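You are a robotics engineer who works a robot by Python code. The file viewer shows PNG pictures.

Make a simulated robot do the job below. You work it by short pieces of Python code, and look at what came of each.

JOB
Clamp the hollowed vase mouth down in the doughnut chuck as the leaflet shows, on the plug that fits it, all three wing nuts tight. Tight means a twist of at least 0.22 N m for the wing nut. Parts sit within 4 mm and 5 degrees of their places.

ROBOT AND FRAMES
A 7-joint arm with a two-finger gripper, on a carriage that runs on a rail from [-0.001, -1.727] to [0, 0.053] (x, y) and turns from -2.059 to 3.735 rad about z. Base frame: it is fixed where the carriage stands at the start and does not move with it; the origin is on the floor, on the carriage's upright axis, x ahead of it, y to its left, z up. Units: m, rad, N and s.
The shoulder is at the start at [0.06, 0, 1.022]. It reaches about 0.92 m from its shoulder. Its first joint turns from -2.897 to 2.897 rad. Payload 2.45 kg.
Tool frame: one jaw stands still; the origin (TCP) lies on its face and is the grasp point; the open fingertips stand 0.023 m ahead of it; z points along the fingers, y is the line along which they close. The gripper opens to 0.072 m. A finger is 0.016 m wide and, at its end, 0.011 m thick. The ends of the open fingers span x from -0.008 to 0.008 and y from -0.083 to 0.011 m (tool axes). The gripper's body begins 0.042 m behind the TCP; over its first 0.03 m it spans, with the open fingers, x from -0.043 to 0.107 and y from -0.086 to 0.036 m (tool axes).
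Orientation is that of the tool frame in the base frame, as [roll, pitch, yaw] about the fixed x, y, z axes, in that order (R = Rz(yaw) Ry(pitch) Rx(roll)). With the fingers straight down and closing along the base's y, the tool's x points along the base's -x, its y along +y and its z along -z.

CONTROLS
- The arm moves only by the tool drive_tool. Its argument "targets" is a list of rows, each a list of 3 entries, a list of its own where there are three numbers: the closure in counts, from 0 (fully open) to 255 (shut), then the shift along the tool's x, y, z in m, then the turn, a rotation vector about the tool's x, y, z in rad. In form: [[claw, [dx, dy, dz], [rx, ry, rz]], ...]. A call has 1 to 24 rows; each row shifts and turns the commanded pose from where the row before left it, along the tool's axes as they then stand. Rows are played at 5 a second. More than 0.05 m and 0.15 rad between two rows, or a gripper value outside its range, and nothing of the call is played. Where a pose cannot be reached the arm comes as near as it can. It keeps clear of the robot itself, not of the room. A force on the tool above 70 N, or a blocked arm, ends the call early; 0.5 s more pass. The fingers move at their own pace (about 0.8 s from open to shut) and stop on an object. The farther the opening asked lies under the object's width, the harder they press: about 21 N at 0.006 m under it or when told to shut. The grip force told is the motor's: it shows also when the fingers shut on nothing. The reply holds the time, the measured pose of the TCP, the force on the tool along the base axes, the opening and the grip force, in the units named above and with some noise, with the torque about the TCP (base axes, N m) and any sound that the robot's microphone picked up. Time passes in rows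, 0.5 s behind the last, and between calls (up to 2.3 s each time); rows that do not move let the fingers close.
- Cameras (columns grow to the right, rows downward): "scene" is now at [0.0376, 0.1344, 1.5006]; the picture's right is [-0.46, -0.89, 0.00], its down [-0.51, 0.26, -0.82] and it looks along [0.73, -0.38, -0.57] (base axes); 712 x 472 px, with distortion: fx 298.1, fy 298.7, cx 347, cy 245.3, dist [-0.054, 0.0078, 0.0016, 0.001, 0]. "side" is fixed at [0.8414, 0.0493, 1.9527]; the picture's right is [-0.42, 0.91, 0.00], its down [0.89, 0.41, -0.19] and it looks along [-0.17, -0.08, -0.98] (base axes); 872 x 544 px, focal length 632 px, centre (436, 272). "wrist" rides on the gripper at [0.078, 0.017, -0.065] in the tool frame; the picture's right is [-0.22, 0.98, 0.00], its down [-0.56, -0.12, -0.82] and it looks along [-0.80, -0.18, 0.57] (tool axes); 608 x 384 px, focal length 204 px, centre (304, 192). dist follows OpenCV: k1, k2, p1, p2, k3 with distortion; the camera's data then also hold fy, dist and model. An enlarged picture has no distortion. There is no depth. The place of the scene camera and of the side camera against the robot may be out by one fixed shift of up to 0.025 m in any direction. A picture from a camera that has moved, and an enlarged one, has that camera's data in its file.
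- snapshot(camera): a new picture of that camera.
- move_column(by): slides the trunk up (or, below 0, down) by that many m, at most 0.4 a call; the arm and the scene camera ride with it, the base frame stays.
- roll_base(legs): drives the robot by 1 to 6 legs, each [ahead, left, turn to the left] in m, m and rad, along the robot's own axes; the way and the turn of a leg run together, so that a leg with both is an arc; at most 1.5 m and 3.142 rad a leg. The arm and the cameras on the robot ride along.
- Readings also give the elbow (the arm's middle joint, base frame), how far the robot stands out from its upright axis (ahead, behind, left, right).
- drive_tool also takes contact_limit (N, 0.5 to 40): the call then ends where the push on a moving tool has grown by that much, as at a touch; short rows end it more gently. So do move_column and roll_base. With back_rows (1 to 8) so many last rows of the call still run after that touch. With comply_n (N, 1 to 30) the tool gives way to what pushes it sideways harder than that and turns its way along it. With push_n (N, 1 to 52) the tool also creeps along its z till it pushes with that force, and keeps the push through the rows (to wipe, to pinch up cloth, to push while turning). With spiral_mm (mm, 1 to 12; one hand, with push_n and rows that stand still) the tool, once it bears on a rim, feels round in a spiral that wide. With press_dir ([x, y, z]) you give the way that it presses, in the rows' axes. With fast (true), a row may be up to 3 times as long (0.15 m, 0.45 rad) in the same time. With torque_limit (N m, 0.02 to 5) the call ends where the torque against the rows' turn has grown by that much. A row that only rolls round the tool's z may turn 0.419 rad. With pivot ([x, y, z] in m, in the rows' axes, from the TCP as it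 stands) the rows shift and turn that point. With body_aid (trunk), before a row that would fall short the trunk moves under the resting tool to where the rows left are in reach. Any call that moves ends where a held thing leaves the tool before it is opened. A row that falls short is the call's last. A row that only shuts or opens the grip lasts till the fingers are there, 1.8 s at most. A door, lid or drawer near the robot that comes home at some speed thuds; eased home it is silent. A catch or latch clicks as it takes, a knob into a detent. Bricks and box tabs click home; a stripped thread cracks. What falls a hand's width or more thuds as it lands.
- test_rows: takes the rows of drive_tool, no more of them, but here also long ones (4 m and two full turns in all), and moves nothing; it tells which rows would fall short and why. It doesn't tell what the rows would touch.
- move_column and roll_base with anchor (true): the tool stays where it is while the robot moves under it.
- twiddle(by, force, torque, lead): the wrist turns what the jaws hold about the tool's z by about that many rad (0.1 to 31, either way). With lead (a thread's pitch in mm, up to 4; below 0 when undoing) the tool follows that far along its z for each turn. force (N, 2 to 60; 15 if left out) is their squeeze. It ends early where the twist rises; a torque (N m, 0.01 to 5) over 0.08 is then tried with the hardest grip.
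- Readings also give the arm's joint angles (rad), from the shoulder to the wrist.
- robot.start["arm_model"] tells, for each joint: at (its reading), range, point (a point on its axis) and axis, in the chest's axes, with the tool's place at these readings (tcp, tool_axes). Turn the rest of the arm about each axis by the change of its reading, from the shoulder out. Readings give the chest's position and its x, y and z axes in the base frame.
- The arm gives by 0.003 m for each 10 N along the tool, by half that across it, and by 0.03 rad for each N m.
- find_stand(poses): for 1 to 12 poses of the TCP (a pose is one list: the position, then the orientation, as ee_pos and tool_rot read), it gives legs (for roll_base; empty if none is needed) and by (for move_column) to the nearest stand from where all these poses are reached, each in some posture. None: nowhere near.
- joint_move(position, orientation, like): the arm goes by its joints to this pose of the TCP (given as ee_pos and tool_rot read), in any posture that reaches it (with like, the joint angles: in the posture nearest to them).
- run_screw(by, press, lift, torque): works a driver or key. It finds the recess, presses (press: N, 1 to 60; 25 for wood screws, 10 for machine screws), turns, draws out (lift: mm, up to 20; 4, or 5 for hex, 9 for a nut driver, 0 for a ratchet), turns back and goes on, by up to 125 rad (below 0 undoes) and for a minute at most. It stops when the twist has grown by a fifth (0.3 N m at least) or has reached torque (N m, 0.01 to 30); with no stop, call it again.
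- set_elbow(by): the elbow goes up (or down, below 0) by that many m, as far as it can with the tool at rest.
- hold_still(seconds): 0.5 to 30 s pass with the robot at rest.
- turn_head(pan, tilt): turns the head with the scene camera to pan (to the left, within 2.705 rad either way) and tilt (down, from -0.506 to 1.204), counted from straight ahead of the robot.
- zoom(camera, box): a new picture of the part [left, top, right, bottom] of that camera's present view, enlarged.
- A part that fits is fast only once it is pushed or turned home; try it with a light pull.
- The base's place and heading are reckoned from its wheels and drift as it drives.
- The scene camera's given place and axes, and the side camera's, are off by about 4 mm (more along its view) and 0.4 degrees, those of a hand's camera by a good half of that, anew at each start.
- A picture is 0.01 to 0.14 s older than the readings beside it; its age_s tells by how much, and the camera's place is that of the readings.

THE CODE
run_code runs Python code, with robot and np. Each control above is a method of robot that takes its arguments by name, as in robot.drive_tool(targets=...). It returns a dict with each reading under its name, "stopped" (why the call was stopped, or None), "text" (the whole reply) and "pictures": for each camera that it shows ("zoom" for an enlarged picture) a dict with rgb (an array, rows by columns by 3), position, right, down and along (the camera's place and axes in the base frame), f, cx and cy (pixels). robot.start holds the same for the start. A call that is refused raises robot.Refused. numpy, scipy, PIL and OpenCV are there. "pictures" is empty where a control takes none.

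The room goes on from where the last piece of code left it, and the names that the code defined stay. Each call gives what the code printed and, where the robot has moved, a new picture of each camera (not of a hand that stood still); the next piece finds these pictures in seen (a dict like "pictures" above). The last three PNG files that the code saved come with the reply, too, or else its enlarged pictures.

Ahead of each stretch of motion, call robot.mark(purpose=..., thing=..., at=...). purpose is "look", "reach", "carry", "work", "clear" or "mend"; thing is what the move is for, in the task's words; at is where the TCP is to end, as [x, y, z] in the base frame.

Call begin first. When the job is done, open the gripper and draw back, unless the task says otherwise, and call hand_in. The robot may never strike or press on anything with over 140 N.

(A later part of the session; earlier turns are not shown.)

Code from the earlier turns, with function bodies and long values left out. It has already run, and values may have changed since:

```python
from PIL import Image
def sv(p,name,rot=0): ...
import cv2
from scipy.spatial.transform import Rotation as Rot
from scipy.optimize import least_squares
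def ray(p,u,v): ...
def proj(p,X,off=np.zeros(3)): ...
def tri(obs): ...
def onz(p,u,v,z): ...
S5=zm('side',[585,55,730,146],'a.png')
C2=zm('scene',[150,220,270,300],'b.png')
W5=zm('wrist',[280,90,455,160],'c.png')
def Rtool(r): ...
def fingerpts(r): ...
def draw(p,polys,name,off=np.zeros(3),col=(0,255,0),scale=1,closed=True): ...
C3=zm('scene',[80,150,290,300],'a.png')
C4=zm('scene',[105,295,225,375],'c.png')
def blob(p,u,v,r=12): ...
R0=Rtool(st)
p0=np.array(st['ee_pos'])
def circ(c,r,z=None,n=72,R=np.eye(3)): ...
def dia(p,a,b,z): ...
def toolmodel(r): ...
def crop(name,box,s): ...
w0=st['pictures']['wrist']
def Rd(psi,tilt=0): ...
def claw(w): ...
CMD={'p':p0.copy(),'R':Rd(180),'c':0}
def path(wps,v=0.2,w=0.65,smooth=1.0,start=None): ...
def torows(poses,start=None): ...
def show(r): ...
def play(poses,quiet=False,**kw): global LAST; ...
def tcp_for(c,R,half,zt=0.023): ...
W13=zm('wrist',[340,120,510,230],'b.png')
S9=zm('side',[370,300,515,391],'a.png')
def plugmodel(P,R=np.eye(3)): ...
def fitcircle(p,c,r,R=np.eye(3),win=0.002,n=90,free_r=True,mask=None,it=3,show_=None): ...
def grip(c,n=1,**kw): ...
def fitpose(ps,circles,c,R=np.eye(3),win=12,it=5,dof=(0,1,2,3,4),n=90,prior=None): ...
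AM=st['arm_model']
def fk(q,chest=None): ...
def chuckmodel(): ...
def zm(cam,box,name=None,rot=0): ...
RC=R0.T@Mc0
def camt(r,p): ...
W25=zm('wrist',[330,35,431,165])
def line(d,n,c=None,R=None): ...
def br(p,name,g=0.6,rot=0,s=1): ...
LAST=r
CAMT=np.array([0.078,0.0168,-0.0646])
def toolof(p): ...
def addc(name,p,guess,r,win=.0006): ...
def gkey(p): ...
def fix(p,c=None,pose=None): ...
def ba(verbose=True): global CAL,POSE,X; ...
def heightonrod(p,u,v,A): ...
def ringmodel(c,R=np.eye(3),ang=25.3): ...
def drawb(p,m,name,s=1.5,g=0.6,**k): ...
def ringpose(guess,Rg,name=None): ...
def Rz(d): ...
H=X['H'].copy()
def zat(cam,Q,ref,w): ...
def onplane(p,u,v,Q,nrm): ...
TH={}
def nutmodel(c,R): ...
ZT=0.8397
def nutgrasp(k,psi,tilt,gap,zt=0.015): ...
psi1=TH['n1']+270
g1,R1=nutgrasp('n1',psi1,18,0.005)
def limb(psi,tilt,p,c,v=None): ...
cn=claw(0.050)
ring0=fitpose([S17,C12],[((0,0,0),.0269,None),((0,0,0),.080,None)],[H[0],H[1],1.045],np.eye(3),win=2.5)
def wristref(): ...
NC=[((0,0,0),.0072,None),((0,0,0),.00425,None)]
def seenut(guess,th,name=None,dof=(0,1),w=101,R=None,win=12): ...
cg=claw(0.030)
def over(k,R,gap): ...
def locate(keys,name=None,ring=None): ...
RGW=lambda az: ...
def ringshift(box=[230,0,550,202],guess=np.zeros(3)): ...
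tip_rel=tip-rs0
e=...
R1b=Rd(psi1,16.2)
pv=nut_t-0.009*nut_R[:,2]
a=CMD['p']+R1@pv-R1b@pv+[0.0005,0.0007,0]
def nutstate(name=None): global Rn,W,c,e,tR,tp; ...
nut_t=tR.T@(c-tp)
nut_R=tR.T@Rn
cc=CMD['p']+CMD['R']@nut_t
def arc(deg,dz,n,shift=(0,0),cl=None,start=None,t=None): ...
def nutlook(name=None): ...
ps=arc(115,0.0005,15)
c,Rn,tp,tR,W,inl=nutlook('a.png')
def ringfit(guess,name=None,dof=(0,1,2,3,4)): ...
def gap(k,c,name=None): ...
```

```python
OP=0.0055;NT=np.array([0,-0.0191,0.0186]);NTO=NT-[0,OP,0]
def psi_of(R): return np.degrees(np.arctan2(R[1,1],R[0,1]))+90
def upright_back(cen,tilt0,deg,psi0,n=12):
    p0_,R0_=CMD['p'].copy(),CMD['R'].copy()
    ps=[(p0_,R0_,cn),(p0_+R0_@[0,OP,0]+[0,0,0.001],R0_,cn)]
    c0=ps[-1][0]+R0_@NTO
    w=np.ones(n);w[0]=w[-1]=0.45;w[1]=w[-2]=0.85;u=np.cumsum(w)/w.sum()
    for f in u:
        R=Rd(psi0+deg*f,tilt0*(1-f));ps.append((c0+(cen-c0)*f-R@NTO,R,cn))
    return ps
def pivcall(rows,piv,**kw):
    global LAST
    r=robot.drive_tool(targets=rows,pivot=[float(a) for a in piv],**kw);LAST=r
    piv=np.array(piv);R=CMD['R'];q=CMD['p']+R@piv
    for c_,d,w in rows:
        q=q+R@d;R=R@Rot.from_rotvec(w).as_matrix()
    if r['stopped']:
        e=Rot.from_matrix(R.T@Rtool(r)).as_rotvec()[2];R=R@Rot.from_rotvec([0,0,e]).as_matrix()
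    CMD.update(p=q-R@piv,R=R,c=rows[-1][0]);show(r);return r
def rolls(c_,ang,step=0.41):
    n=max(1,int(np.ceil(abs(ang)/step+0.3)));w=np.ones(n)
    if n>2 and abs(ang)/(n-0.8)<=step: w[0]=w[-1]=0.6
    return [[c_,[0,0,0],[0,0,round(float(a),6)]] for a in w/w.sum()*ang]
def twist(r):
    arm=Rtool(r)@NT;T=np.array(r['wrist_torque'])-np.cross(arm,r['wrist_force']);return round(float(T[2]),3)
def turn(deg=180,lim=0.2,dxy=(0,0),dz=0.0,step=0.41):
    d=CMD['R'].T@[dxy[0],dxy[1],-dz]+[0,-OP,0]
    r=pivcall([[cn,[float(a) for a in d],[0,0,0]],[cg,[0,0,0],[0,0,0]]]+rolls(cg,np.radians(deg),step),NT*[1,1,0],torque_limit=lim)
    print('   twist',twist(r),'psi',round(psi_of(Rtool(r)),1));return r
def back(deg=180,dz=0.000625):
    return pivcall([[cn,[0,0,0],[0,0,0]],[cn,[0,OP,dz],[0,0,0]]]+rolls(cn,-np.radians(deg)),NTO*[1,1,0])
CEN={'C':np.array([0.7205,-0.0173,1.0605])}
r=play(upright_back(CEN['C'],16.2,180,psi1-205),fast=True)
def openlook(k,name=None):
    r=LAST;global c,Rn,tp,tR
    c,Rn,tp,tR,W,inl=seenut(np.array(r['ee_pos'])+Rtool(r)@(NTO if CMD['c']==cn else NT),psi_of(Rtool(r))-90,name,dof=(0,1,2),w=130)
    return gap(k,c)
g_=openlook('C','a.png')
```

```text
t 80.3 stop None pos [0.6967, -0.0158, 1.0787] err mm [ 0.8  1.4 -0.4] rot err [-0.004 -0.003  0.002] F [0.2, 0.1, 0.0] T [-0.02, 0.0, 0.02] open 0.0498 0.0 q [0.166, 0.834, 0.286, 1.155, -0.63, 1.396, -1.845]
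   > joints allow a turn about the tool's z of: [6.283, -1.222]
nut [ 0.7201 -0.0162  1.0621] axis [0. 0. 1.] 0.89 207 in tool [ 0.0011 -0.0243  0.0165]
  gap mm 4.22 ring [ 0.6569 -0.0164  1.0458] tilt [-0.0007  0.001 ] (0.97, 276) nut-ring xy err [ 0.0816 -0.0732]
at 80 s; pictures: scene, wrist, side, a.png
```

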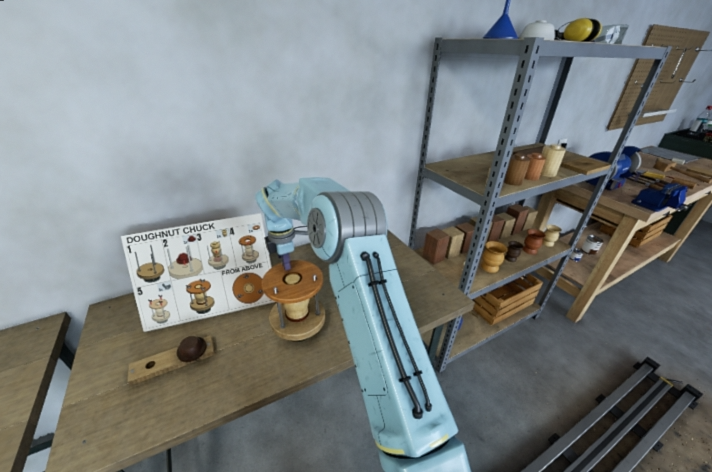

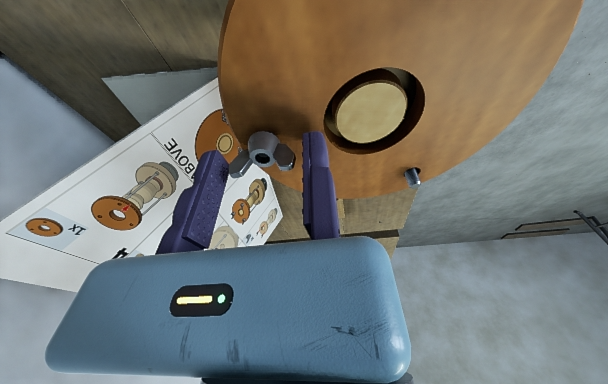

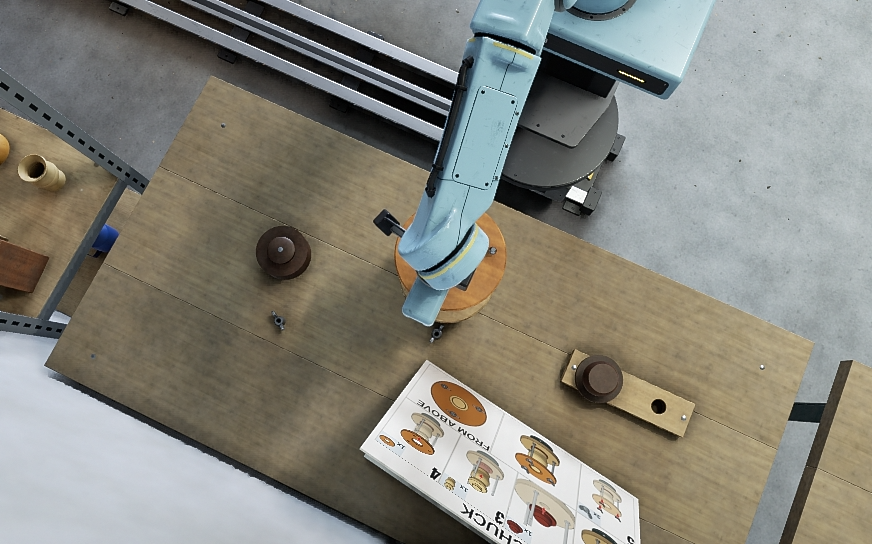

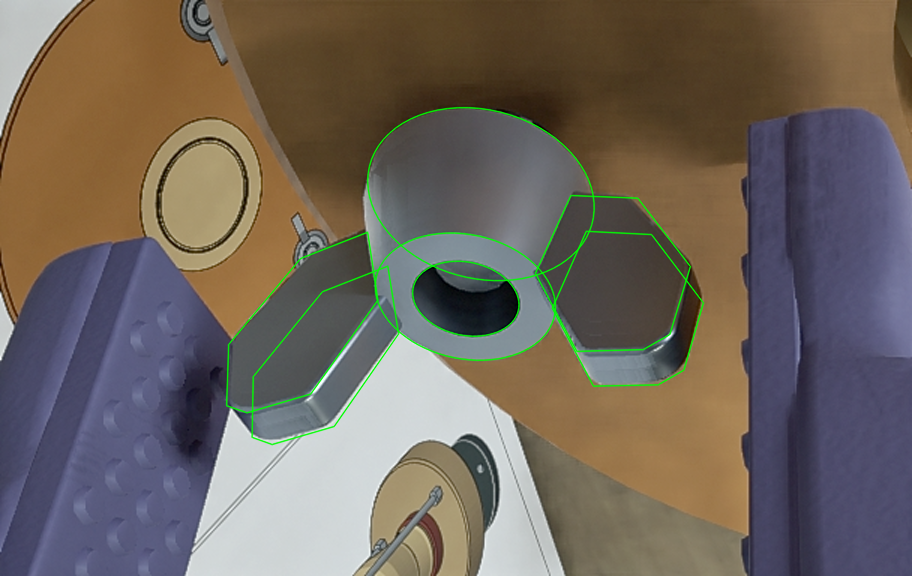

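```python
def turn(deg=180,lim=0.2,dxy=(0,0),dz=0.0,step=0.41,push=0.000625):
    d=CMD['R'].T@[dxy[0],dxy[1],-dz]+[0,-OP,0];a0=min(0.14,step)
    r=pivcall([[cn,[float(a) for a in d],[0,0,0]],[cg,[0,0,0],[0,0,0]],[cg,[0,0,push],[0,0,a0]]]+rolls(cg,np.radians(deg)-a0,step),NT*[1,1,0],torque_limit=lim)
    print('   twist',twist(r),'psi',round(psi_of(Rtool(r)),1));return r
def back(deg=180,dz=0.0):
    return pivcall([[cn,[0,0,0],[0,0,0]],[cn,[0,OP,dz],[0,0,0]]]+rolls(cn,-np.radians(deg)),NTO*[1,1,0])
r=turn(dz=-0.002,push=0.0012,dxy=(-0.0002,-0.0003))
g_=openlook('C','a.png')
```

```text
Traceback (most recent call last):
  File "code52", line 8, in <module>
    r=turn(dz=-0.002,push=0.0012,dxy=(-0.0002,-0.0003))
  File "code52", line 4, in turn
    r=pivcall([[cn,[float(a) for a in d],[0,0,0]],[cg,[0,0,0],[0,0,0]],[cg,[0,0,push],[0,0,a0]]]+rolls(cg,np.radians(deg)-a0,step),NT*[1,1,0],torque_limit=lim)
  File "code51", line 14, in pivcall
    r=robot.drive_tool(targets=rows,pivot=[float(a) for a in piv],**kw);LAST=r
Refused: row 4 steps farther than a row can; nothing moved
at 80 s; pictures: scene, wrist, side
```

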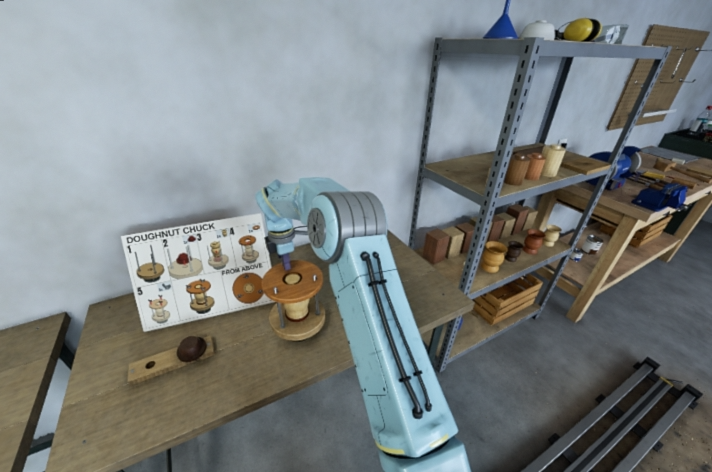

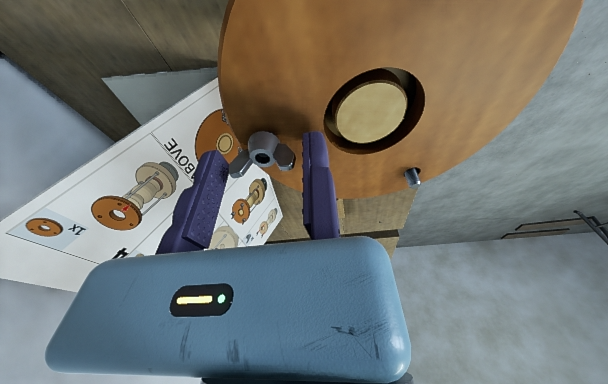

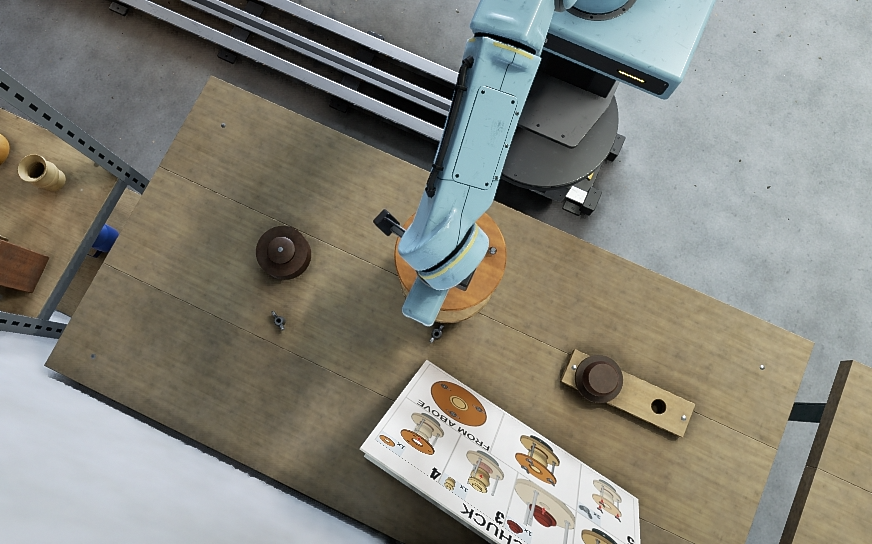

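```python
def turnposes(deg=180,n=11,dxy=(0,0),dz=0.0,push=0.000625,start=None):
    s=start or CMD
    p=s['p']+s['R']@[0,-OP,0]+[dxy[0],dxy[1],-dz]
    return [(p,s['R'],cn),(p,s['R'],cg)]+arc(deg,push,n,start={'p':p,'R':s['R'],'c':cg},t=NT)
def backposes(deg=180,n=9,dz=0.0,start=None):
    s=start or CMD
    p=s['p']+s['R']@[0,OP,0]
    return [(s['p'].copy(),s['R'],cn),(p,s['R'],cn)]+arc(-deg,dz,n,start={'p':p,'R':s['R'],'c':cn},t=NTO)
def S(pose): return {'p':pose[0],'R':pose[1],'c':pose[2]}
r=play(turnposes(dz=-0.002,push=0.0012,dxy=(-0.0002,-0.0003)),fast=True,torque_limit=0.25);print(twist(r))
g_=openlook('C','a.png')
```

```text
t 84.2 stop None pos [0.7383, -0.0182, 1.0797] err mm [-1.1 -0.5 -0.2] rot err [-0.006 -0.006 -0.003] F [-1.6, -0.6, -0.5] T [-0.06, 0.02, 0.1] open 0.0374 16.9 q [-0.129, 0.988, -0.414, 0.859, -0.133, 1.607, 0.913]
   > joints allow a turn about the tool's z of: [3.142, -4.189]
0.089
nut [ 0.7207 -0.0162  1.0604] axis [0. 0. 1.] 0.88 208 in tool [ 0.0002 -0.0192  0.0183]
  gap mm 3.52 ring [ 0.6576 -0.0163  1.045 ] tilt [ 0.0019 -0.0035] (0.86, 264) nut-ring xy err [-0.0123 -0.2013]
at 84 s; pictures: scene, wrist, side, a.png
```

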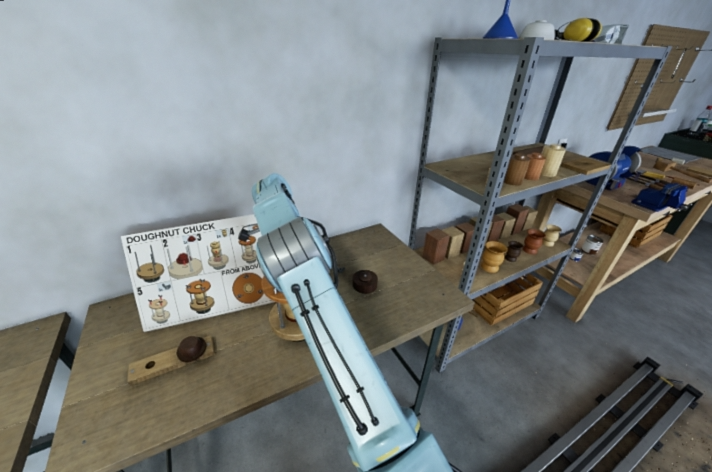

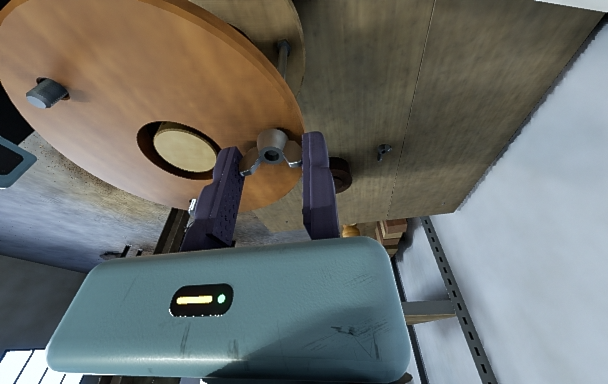

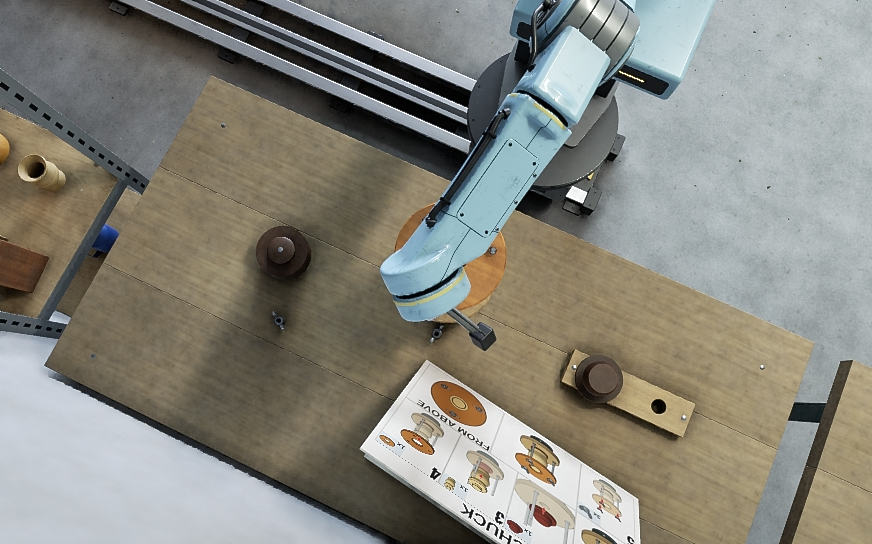

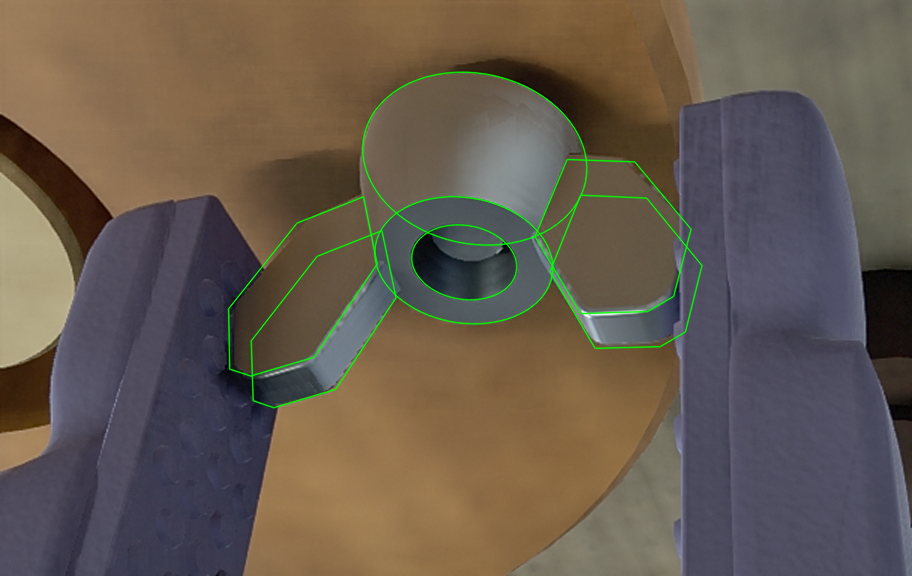

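```python
def cycle(lim=0.25,deg=180,n=11,dxy=(0,0),dz=0):
    b=backposes();t=turnposes(deg,n,dxy=dxy,dz=dz,push=0.00125*deg/360,start=S(b[-1]))
    r=play(b+t,fast=True,torque_limit=lim);print('   twist',twist(r));return r
for i in range(4):
    r=cycle(dxy=(-0.0001,0) if i==0 else (0,0))
    g_=openlook('C','a.png')
    if r['stopped'] or abs(g_-(0.00355-0.000625*(i+1)))>0.0005: break
```

```text
t 89.8 stop None pos [0.7384, -0.0158, 1.078] err mm [-0.9  1.9 -1.3] rot err [ 0.     0.003 -0.008] F [-1.1, 2.2, 2.0] T [-0.01, 0.06, -0.04] open 0.0374 20.8 q [-0.129, 0.995, -0.419, 0.846, -0.129, 1.623, 0.909]
   > joints allow a turn about the tool's z of: [3.142, -4.189]
   twist 0.002
nut [ 0.721  -0.0159  1.0605] axis [0. 0. 1.] 0.95 203 in tool [-0.0012 -0.0191  0.0193]
  gap mm 2.93 ring [ 0.6579 -0.0161  1.0458] tilt [ 0.0032 -0.0013] (0.86, 277) nut-ring xy err [ 0.0415 -0.1058]
t 95.4 stop None pos [0.7394, -0.0153, 1.078] err mm [ 0.1  2.4 -0.6] rot err [-0.004  0.001 -0.004] F [-2.8, 0.6, 0.7] T [0.04, 0.05, 0.02] open 0.0374 17.1 q [-0.131, 0.997, -0.422, 0.85, -0.126, 1.618, 0.909]
   > joints allow a turn about the tool's z of: [3.142, -4.189]
   twist 0.031
nut [ 0.7198 -0.0166  1.0589] axis [0. 0. 1.] 0.89 210 in tool [-0.0007 -0.0192  0.0184]
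  gap mm 2.33 ring [ 0.6567 -0.0167  1.0447] tilt [ 0.0016 -0.0007] (0.85, 261) nut-ring xy err [ 0.0014 -0.2037]
t 101.4 stop None pos [0.7384, -0.0162, 1.0766] err mm [-0.9  1.5 -1.4] rot err [ 0.001  0.003 -0.008] F [-2.7, 4.0, 0.6] T [0.02, -0.02, 0.0] open 0.0374 20.9 q [-0.133, 0.997, -0.424, 0.852, -0.12, 1.618, 0.909]
   > joints allow a turn about the tool's z of: [3.142, -4.189]
   twist 0.076
nut [ 0.7171 -0.0193  1.0541] axis [0. 0. 1.] 0.48 133 in tool [-0.0045 -0.0239  0.0232]
  gap mm -2.77 ring [ 0.6542 -0.0186  1.0435] tilt [-0.0216 -0.0273] (0.6, 217) nut-ring xy err [-0.1946 -0.9435]
at 101 s; pictures: scene, wrist, side, a.png
```

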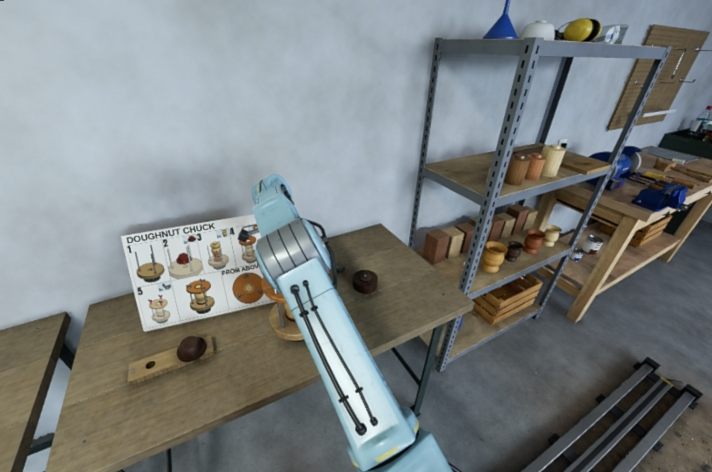

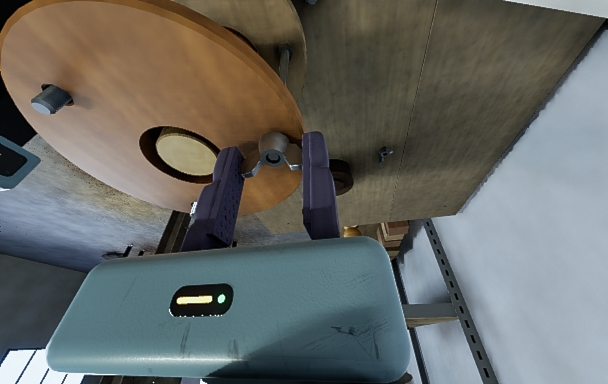

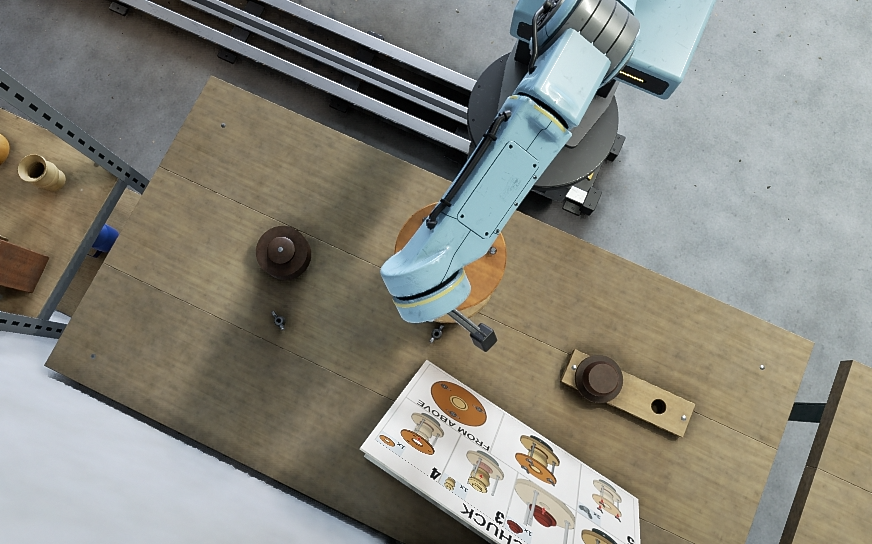

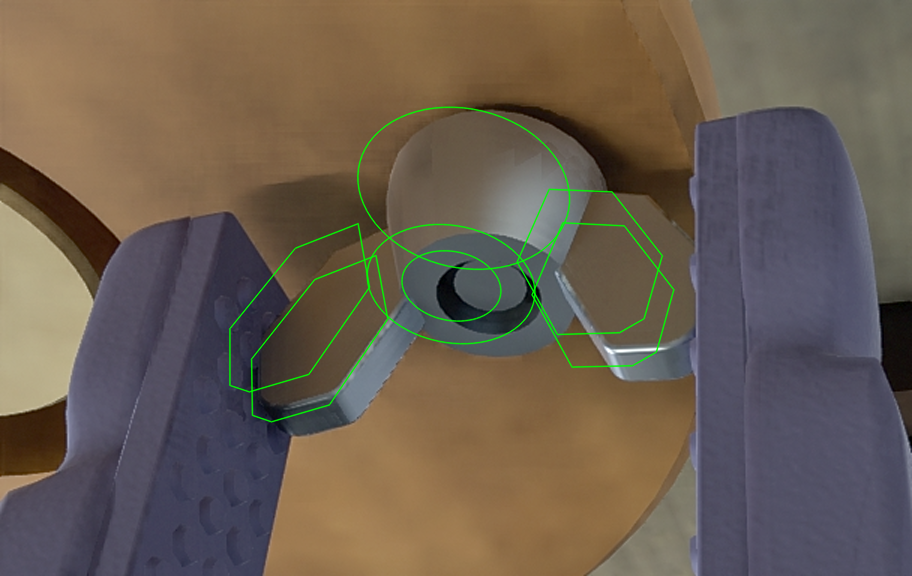

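```python
def seenut(guess,th,name=None,dof=(0,1),w=101,R=None,win=9,t=None):
    ref=wristref()
    if t is not None:
        tp,tR=toolof(ref);guess=tp+tR@t
    W=zat('wrist',guess,ref,w);tp,tR=toolof(W)
    R=Rz(th) if R is None else R
    v=R.T@(W['position']-guess);az=np.degrees(np.arctan2(v[1],v[0]))
    best=None;M=NC+[((0,0,-.012),.0096,(az,60))]
    for dx,dy in sorted([(i*.0016,j*.0016) for i in range(-3,4) for j in range(-3,4)],key=lambda d:np.hypot(*d)):
        o=fitpose(W,M,np.array(guess)+[dx,dy,0],R,win=win,dof=(0,1),it=3)
        o=fitpose(W,M,o[0],R,win=5,dof=dof,it=4)
        if best is None or o[2]*o[3]>best[2]*best[3]: best=o
        if best[2]*best[3]>165: break
    c,R,inl,n=best
    print('nut',c,'axis',R[:,2],inl,n,'in tool',tR.T@(c-tp))
    if name: drawb(W,nutmodel(c,R),name,g=0.7)
    return c,R,tp,tR,W,inl
def openlook(k,name=None):
    r=LAST;global c,Rn,tp,tR
    c,Rn,tp,tR,W,inl=seenut(None,psi_of(Rtool(r))-90,name,dof=(0,1,2),w=130,t=(NTO if CMD['c']==cn else NT))
    return gap(k,c)
g_=openlook('C')
if abs(g_-0.0017)<0.0004:
    for i in range(2):
        r=cycle(dxy=(-0.0002,0.0003) if i==0 else (0,0))
        g_=openlook('C','a.png')
        if r['stopped']: break
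```

```text
nut [ 0.7219 -0.0169  1.059 ] axis [0. 0. 1.] 0.91 204 in tool [-0.0019 -0.0191  0.0183]
  gap mm 1.65 ring [ 0.6589 -0.0168  1.0454] tilt [ 0.002  -0.0016] (0.83, 280) nut-ring xy err [-0.0308 -0.3411]
t 107.8 stop None pos [0.7399, -0.0166, 1.0755] err mm [ 0.8  0.8 -1.9] rot err [-0.003 -0.004 -0.012] F [-2.2, -2.6, -0.5] T [0.01, -0.04, 0.09] open 0.0374 17.4 q [-0.136, 0.993, -0.428, 0.862, -0.113, 1.6, 0.916]
   > joints allow a turn about the tool's z of: [3.142, -4.189]
   twist 0.04
nut [ 0.7208 -0.0176  1.0578] axis [0. 0. 1.] 0.92 208 in tool [-0.0005 -0.0192  0.0174]
  gap mm 1.0 ring [ 0.6577 -0.0178  1.0449] tilt [ 0.0014 -0.0021] (0.88, 258) nut-ring xy err [-0.0325 -0.0148]
t 113.7 stop None pos [0.7391, -0.0167, 1.0742] err mm [ 0.   0.7 -2.6] rot err [ 0.002  0.001 -0.017] F [-1.3, 2.8, 0.0] T [0.03, 0.01, -0.02] open 0.0374 21.3 q [-0.134, 0.997, -0.431, 0.857, -0.113, 1.611, 0.916]
   > joints allow a turn about the tool's z of: [3.142, -4.189]
   twist 0.033
nut [ 0.7206 -0.0165  1.0578] axis [0. 0. 1.] 0.9 210 in tool [-0.001  -0.0191  0.0175]
  gap mm 0.34 ring [ 0.6576 -0.0166  1.0455] tilt [-0.0001 -0.0047] (0.85, 268) nut-ring xy err [-0.0881 -0.1429]
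at 114 s; pictures: scene, wrist, side, a.png
```

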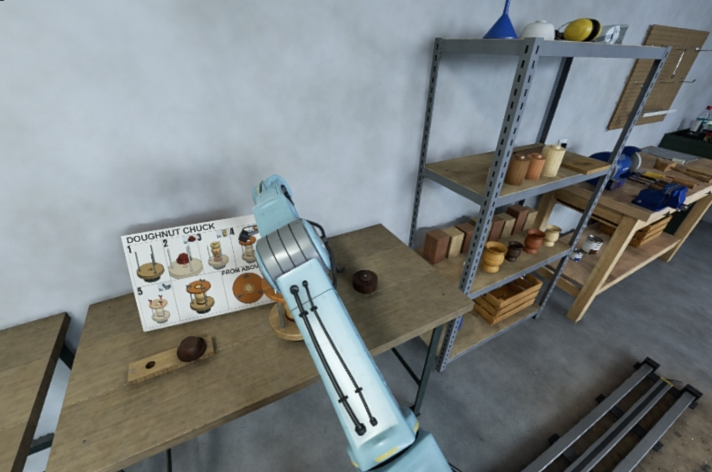

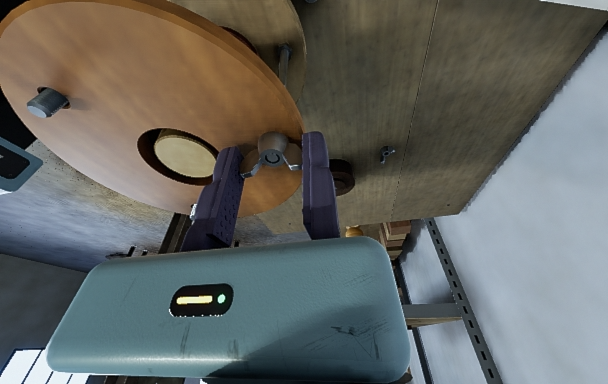

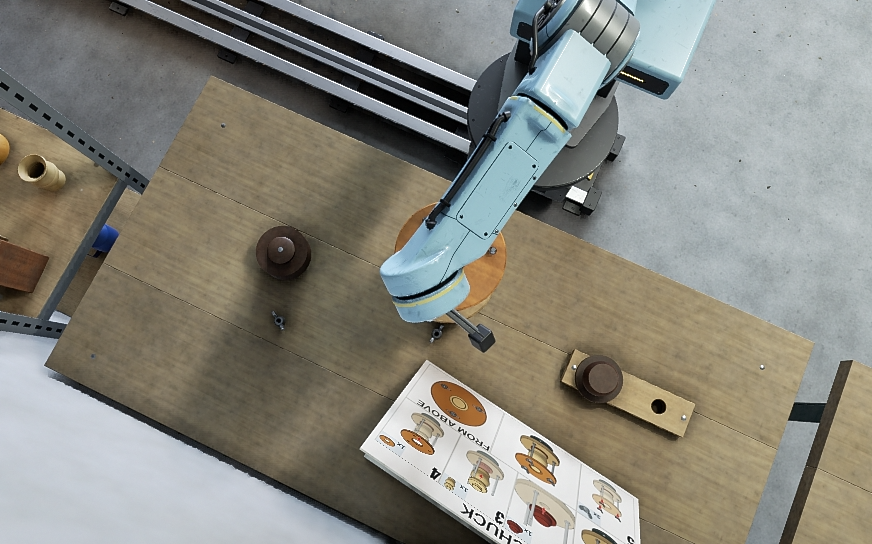

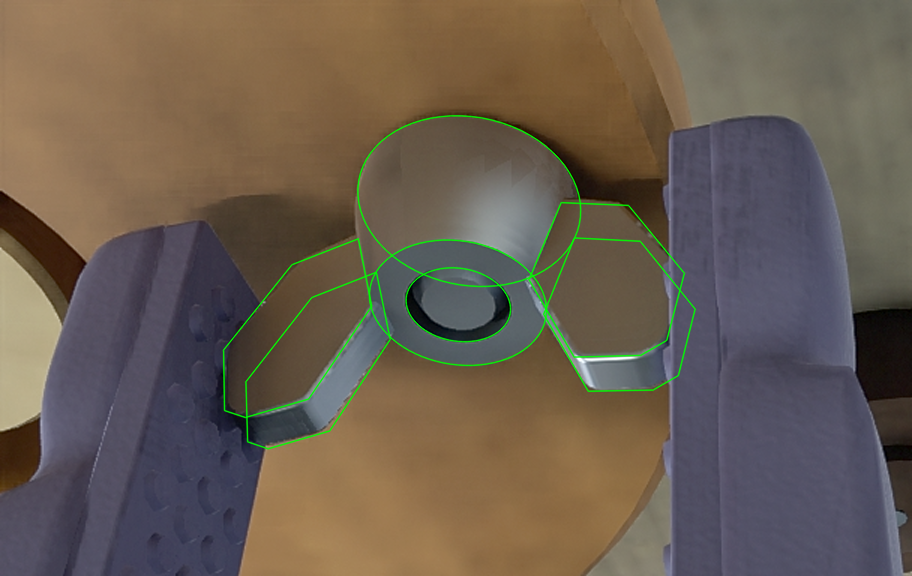

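```python
PSI={'C':psi_of(CMD['R'])};CEN['C']=CMD['p']+CMD['R']@NT;print(PSI,CEN)
def boxpts(lo,hi,s=0.006):
    ax=[np.linspace(l,h,max(2,int(np.ceil((h-l)/s))+1)) for l,h in zip(lo,hi)]
    G=np.stack(np.meshgrid(*ax,indexing='ij'),-1).reshape(-1,3)
    return G[((np.abs(G-lo)<1e-9)|(np.abs(G-hi)<1e-9)).any(1)]
def cylpts(r,z0,z1): return np.concatenate([circ((0,0,z),r,n=36) for z in np.linspace(z0,z1,4)])
def handpts(op=0.05):
    return {'finger':np.concatenate([boxpts((-.008,0,0),(.008,.012,.023)),boxpts((-.008,0,-.042),(.008,.018,0)),boxpts((-.008,-op-.012,0),(.008,-op,.023)),boxpts((-.008,-op-.014,-.042),(.008,-op,0))]),
    'body':boxpts((-.021,-.076,-.072),(.021,.035,-.042)),'box':boxpts((-.043,-.016,-.073),(-.02,.016,-.044)),
    'flange':np.concatenate([cylpts(.036,-.1,-.072),cylpts(.042,-.15,-.1)]),
    'cam':np.concatenate([CAMT+boxpts((-.0135,-.0135,-.024),(.0135,.0135,0))@RC.T,np.linspace([.034,.008,-.08],[.08,.018,-.08],10)])}
def sdcyl(Q,c,r,z0,z1):
    d=np.c_[np.linalg.norm(Q[:,:2]-np.array(c[:2]),axis=1)-r,np.maximum(z0-Q[:,2],Q[:,2]-z1)]
    return np.minimum(d.max(1),0)+np.linalg.norm(np.maximum(d,0),axis=1)
def sdbox(Q,o,M,lo,hi):
    L=(Q-o)@M;d=np.maximum(np.array(lo)-L,L-np.array(hi));return np.minimum(d.max(1),0)+np.linalg.norm(np.maximum(d,0),axis=1)
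L0=tri([(fix(S9),341,357.5),(fix(W13),53,178),(fix(W25),757/1.5,138/1.5)])[0];L1=tri([(fix(C4),177,114),(fix(W5),470,308)])[0];L2=tri([(fix(C3),121,201),(fix(w0),425,260)])[0]
u_=(L1-L0)/np.linalg.norm(L1-L0);v_=L2-L1;v_-=u_*(v_@u_);v_/=np.linalg.norm(v_);LM=np.stack([u_,v_,np.cross(u_,v_)],1);print(L0,L1,L2)
S18=zm('side',[210,205,355,296]);print('stand',fitcircle(S18,[.7393,-.2964,.8746],.043,win=.004))
OBS={'plate':lambda Q:sdcyl(Q,H,.082,.887,.9097),'foot':lambda Q:sdcyl(Q,H,.056,.83,.852),'vase':lambda Q:sdcyl(Q,H,.041,.85,1.044),'ring':lambda Q:sdcyl(Q,ring0[0],.082,1.031,1.0452),
'rods':lambda Q:np.min([sdcyl(Q,X[k],.004,.9,1.0574) for k in 'ABC'],0),'nuts':lambda Q:np.min([sdcyl(Q,X[k],.02,1.045,1.068) for k in NUTS],0),
'table':lambda Q:sdbox(Q,np.zeros(3),np.eye(3),(.49,-.58,.8),(1.1,.6,ZT)),'leaflet':lambda Q:sdbox(Q,L0,LM,(0,0,0),(.42,.3,.01)),
'rack':lambda Q:np.minimum(sdbox(Q,np.zeros(3),np.eye(3),(.675,.23,.8),(.742,.456,.858)),sdcyl(Q,X['D'],.04,.85,.89)),
'stand':lambda Q:np.minimum(sdcyl(Q,X['hs'],.045,.8,.875),sdcyl(Q,X['hs'],.026,.8,.885))}
NUTS='C'
def clear(p,R,op=0.05,top=3,skip=(('finger','table'),),HP=None):
    out=[]
    for k,Q in (HP or handpts(op)).items():
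        Q=p+Q@R.T
        out+=[(round(float(f(Q).min())*1000,1),k,o) for o,f in OBS.items() if (k,o) not in skip]
    return sorted(out)[:top]
def ik(p,R,chest,q3,q0):
    lo,hi=np.array(AM['range']).T
    def res(q):
        t,M,_=fk(q,chest);return np.r_[(t-p)*10,Rot.from_matrix(M@R.T).as_rotvec(),0.05*(q[2]-q3)]
    s=least_squares(res,np.clip(q0,lo+.01,hi-.01),bounds=(lo,hi));return s.x,np.abs(s.fun[:6]).max()
def armclear(q,chest):
    _,_,o=fk(q,chest);w=o[5][2];a5=o[4][3];a6=o[5][3]
    Sp=[(w+a6*.022,.053,'wrist')]+[(w-a5*s_,.045 if s_<.03 else .058,'fore%.2f'%s_) for s_ in np.arange(0,.33,.02)]
    return sorted([(round(float(f(c_[None])[0]-r_)*1000,1),n_,k) for c_,r_,n_ in Sp for k,f in OBS.items()])[:2]
for by in (-0.2,-0.25,-0.3):
  for tl in (33,36):
    g3,R3=nutgrasp('n3',TH['n3']+90,tl,0.005);ch=np.array([0,by,1.1038])
    print(by,tl,clear(g3,R3))
    for q3 in (-.5,0):
        q,e=ik(g3,R3,ch,q3,[0,1.2,q3,.8,-.3,.8,0]);print('   ',q,round(e,4),armclear(q,ch))
```

```text
{'C': np.float64(89.70228521544534)} {'C': array([ 0.72  , -0.0173,  1.0582])}
[0.8021 0.0097 0.845 ] [0.8655 0.4265 0.842 ] [1.0067 0.4023 1.1056]
stand (array([ 0.7394, -0.2965,  0.8746]), np.float64(0.04487), np.float64(0.9))
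-0.2 33 [(17.7, 'body', 'stand'), (25.3, 'cam', 'table'), (27.0, 'finger', 'stand')]
    [-0.1745  1.4353 -0.5     0.6451 -0.0204  0.7454  0.4688] 0.0 [(5.6, 'fore0.12', 'ring'), (7.2, 'fore0.10', 'ring')]
    [-0.0377  1.4006 -0.      0.6452 -0.7212  0.7807  0.7395] 0.0 [(24.4, 'fore0.10', 'ring'), (25.5, 'fore0.08', 'ring')]
-0.2 36 [(15.0, 'body', 'stand'), (19.2, 'cam', 'table'), (25.8, 'finger', 'stand')]
    [-0.1966  1.4158 -0.5     0.7188 -0.0522  0.6427  0.5512] 0.0 [(-0.5, 'fore0.12', 'ring'), (0.4, 'fore0.10', 'ring')]
    [-0.0445  1.3774 -0.      0.7189 -0.8138  0.7013  0.8756] 0.0 [(19.5, 'fore0.10', 'ring'), (20.0, 'fore0.08', 'ring')]
-0.25 33 [(17.7, 'body', 'stand'), (25.3, 'cam', 'table'), (27.0, 'finger', 'stand')]
    [-0.2342  1.4539 -0.5     0.5961 -0.0875  0.8073  0.5521] 0.0 [(13.2, 'fore0.12', 'ring'), (13.7, 'fore0.10', 'ring')]
    [-0.1075  1.4217 -0.      0.5962 -0.7564  0.8464  0.7831] 0.0 [(29.8, 'fore0.10', 'ring'), (30.0, 'fore0.08', 'ring')]
-0.25 36 [(15.0, 'body', 'stand'), (19.2, 'cam', 'table'), (25.8, 'finger', 'stand')]
    [-0.2577  1.4329 -0.5     0.6733 -0.125   0.707   0.6386] 0.0 [(6.9, 'fore0.10', 'ring'), (6.9, 'fore0.12', 'ring')]
    [-0.115   1.3967 -0.      0.6734 -0.8441  0.769   0.9139] 0.0 [(24.4, 'fore0.08', 'ring'), (24.9, 'fore0.10', 'ring')]
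-0.3 33 [(17.7, 'body', 'stand'), (25.3, 'cam', 'table'), (27.0, 'finger', 'stand')]
    [-0.2778  1.4997 -0.5     0.4759 -0.1624  0.9197  0.6141] 0.0 [(22.1, 'fore0.10', 'ring'), (22.8, 'fore0.12', 'ring')]
    [-0.1763  1.4738 -0.      0.476  -0.7805  0.954   0.7802] 0.0 [(34.3, 'fore0.08', 'ring'), (34.9, 'fore0.10', 'ring')]
-0.3 36 [(15.0, 'body', 'stand'), (19.2, 'cam', 'table'), (25.8, 'finger', 'stand')]
    [-0.3063  1.4707 -0.5     0.5733 -0.1962  0.8106  0.7014] 0.0 [(14.9, 'fore0.10', 'ring'), (16.0, 'fore0.12', 'ring')]
    [-0.1843  1.4397 -0.      0.5735 -0.8588  0.8667  0.9104] 0.0 [(28.9, 'fore0.08', 'ring'), (30.2, 'fore0.10', 'ring')]
at 114 s; pictures: 226_zoom.png
```

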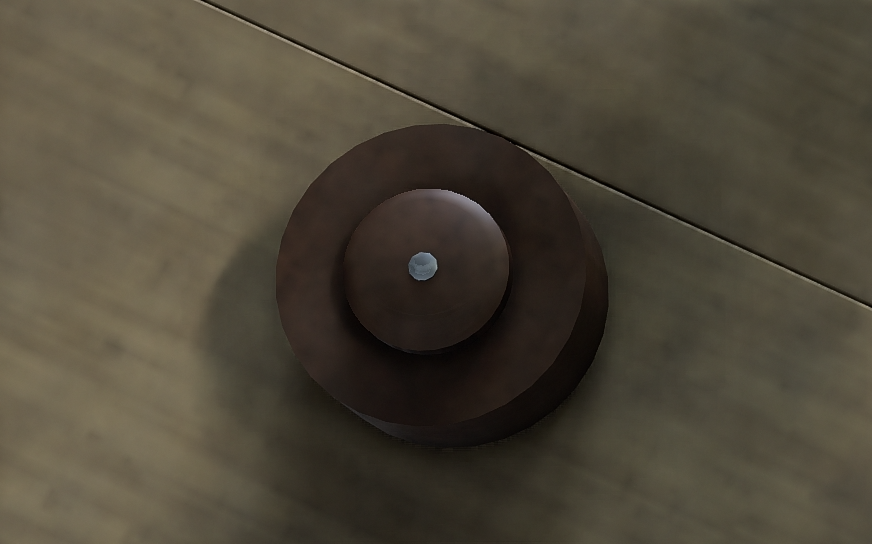

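```python
def grasp2(yaw,tilt,roll,gap=0.004,zt=0.017,flip=True,zc=0.016):
    R=Rd(TH['n2']+(270 if flip else 90)+yaw)@Rot.from_euler('x',roll,degrees=True).as_matrix()@Rot.from_euler('y',tilt if flip else -tilt,degrees=True).as_matrix()
    return tcp_for([X['n2'][0],X['n2'][1],ZT+zc],R,0.0192+gap,zt),R
HP=handpts(0.047);resl=[]
for yaw in (-12,-8,-4,0,4):
  for tilt in (45,50,54,58,62):
    for roll in (-15,-10,-5,0,5,10,15):
        p_,R_=grasp2(yaw,tilt,roll);w=p_-R_[:,2]*.1816
        reach=np.linalg.norm(w-[.06,.05,1.1038]);reach2=np.linalg.norm(w[:2]-[.06,.05])
        cl_=clear(p_,R_,HP=HP);resl.append((cl_[0][0],yaw,tilt,roll,round(reach,3),round(reach2,3),np.round(w,3),cl_))
for t in sorted([t for t in resl if t[5]<0.728],key=lambda t:-t[0])[:14]: print(t)
for q4 in (0.035,0.2,0.3,0.4,0.5,0.6):
    _,_,o=fk([0,1.3,0,q4,0,1,0],[0,0,0]);print(q4,np.linalg.norm(o[5][2]-[.06,0,0]))
```

```text
(9.1, -12, 50, 15, np.float64(0.725), np.float64(0.713), array([0.763, 0.169, 0.973]), [(9.1, 'body', 'plate'), (10.2, 'finger', 'foot'), (11.5, 'body', 'leaflet')])
(7.3, -8, 54, 10, np.float64(0.729), np.float64(0.716), array([0.766, 0.173, 0.967]), [(7.3, 'body', 'leaflet'), (8.3, 'body', 'plate'), (8.6, 'finger', 'foot')])
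(7.1, -12, 50, 10, np.float64(0.732), np.float64(0.721), array([0.772, 0.165, 0.977]), [(7.1, 'body', 'leaflet'), (9.5, 'body', 'plate'), (9.9, 'finger', 'foot')])
(6.9, -12, 54, 15, np.float64(0.733), np.float64(0.72), array([0.769, 0.176, 0.962]), [(6.9, 'box', 'table'), (8.4, 'body', 'leaflet'), (10.2, 'finger', 'foot')])
(6.9, -8, 54, 15, np.float64(0.722), np.float64(0.708), array([0.757, 0.176, 0.962]), [(6.9, 'box', 'table'), (7.8, 'body', 'plate'), (8.9, 'finger', 'foot')])
(5.4, -12, 45, 5, np.float64(0.732), np.float64(0.724), array([0.777, 0.15 , 0.994]), [(5.4, 'body', 'plate'), (5.9, 'finger', 'plate'), (6.2, 'body', 'leaflet')])
(5.4, -8, 50, 5, np.float64(0.731), np.float64(0.72), array([0.771, 0.162, 0.981]), [(5.4, 'body', 'plate'), (5.8, 'body', 'leaflet'), (6.9, 'finger', 'plate')])
(5.1, -4, 58, 10, np.float64(0.726), np.float64(0.71), array([0.758, 0.18 , 0.955]), [(5.1, 'box', 'table'), (6.8, 'body', 'plate'), (7.7, 'finger', 'foot')])
(4.6, -12, 45, 10, np.float64(0.722), np.float64(0.713), array([0.766, 0.155, 0.99 ]), [(4.6, 'cam', 'vase'), (4.7, 'body', 'plate'), (7.7, 'finger', 'plate')])
(4.6, -8, 50, 10, np.float64(0.722), np.float64(0.711), array([0.761, 0.166, 0.977]), [(4.6, 'body', 'plate'), (8.6, 'finger', 'foot'), (8.6, 'finger', 'plate')])
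(4.5, -8, 58, 10, np.float64(0.737), np.float64(0.722), array([0.77 , 0.18 , 0.955]), [(4.5, 'body', 'leaflet'), (5.1, 'box', 'table'), (8.8, 'finger', 'foot')])
(4.2, -4, 54, 5, np.float64(0.726), np.float64(0.714), array([0.764, 0.171, 0.97 ]), [(4.2, 'body', 'plate'), (6.5, 'body', 'leaflet'), (6.7, 'finger', 'plate')])
(4.1, -4, 58, 5, np.float64(0.733), np.float64(0.718), array([0.767, 0.178, 0.959]), [(4.1, 'body', 'leaflet'), (7.7, 'body', 'plate'), (8.5, 'box', 'table')])
(4.1, 0, 58, 0, np.float64(0.729), np.float64(0.715), array([0.764, 0.177, 0.961]), [(4.1, 'body', 'plate'), (4.3, 'body', 'leaflet'), (5.3, 'finger', 'plate')])
0.035 0.7312451323184808
0.2 0.734058709438533
0.3 0.7333634458806784
0.4 0.7308577768637033
0.5 0.7265481991038223
0.6 0.7204458941043107
at 114 s; pictures: none, as the robot has not moved
```

```python
def rbox(lo,hi,rad,s=0.004):
    lo,hi=np.array(lo),np.array(hi);G=boxpts(lo,hi,s);C_=np.clip(G,lo+rad,hi-rad);d=G-C_
    return C_+d/np.linalg.norm(d,axis=1)[:,None]*rad
def hull(p,parts,tp,tR,name,s=1.5,g=.8):
    q=fix(p);im=cv2.resize((255*(p['rgb']/255.)**g).astype(np.uint8),None,fx=s,fy=s,interpolation=cv2.INTER_CUBIC)
    for Q in parts:
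        uv=proj(q,tp+Q@tR.T)*s-0.5;h=cv2.convexHull(np.round(uv*16).astype(np.int32));cv2.polylines(im,[h],True,(0,255,0),1,cv2.LINE_AA,4)
    Image.fromarray(im).save(name)
BODY=rbox((-.021,-.075,-.073),(.021,.031,-.042),.006);BOX=rbox((-.043,-.017,-.074),(-.015,.017,-.044),.002)
hull(w0,[BODY],p0,R0,'a.png',s=2);hull(S5,[BODY,BOX],p0,R0,'b.png');hull(C2,[BODY,handpts()['cam'][:-10]],p0,R0,'c.png')
```

```text
at 114 s; pictures: a.png, b.png, c.png
```

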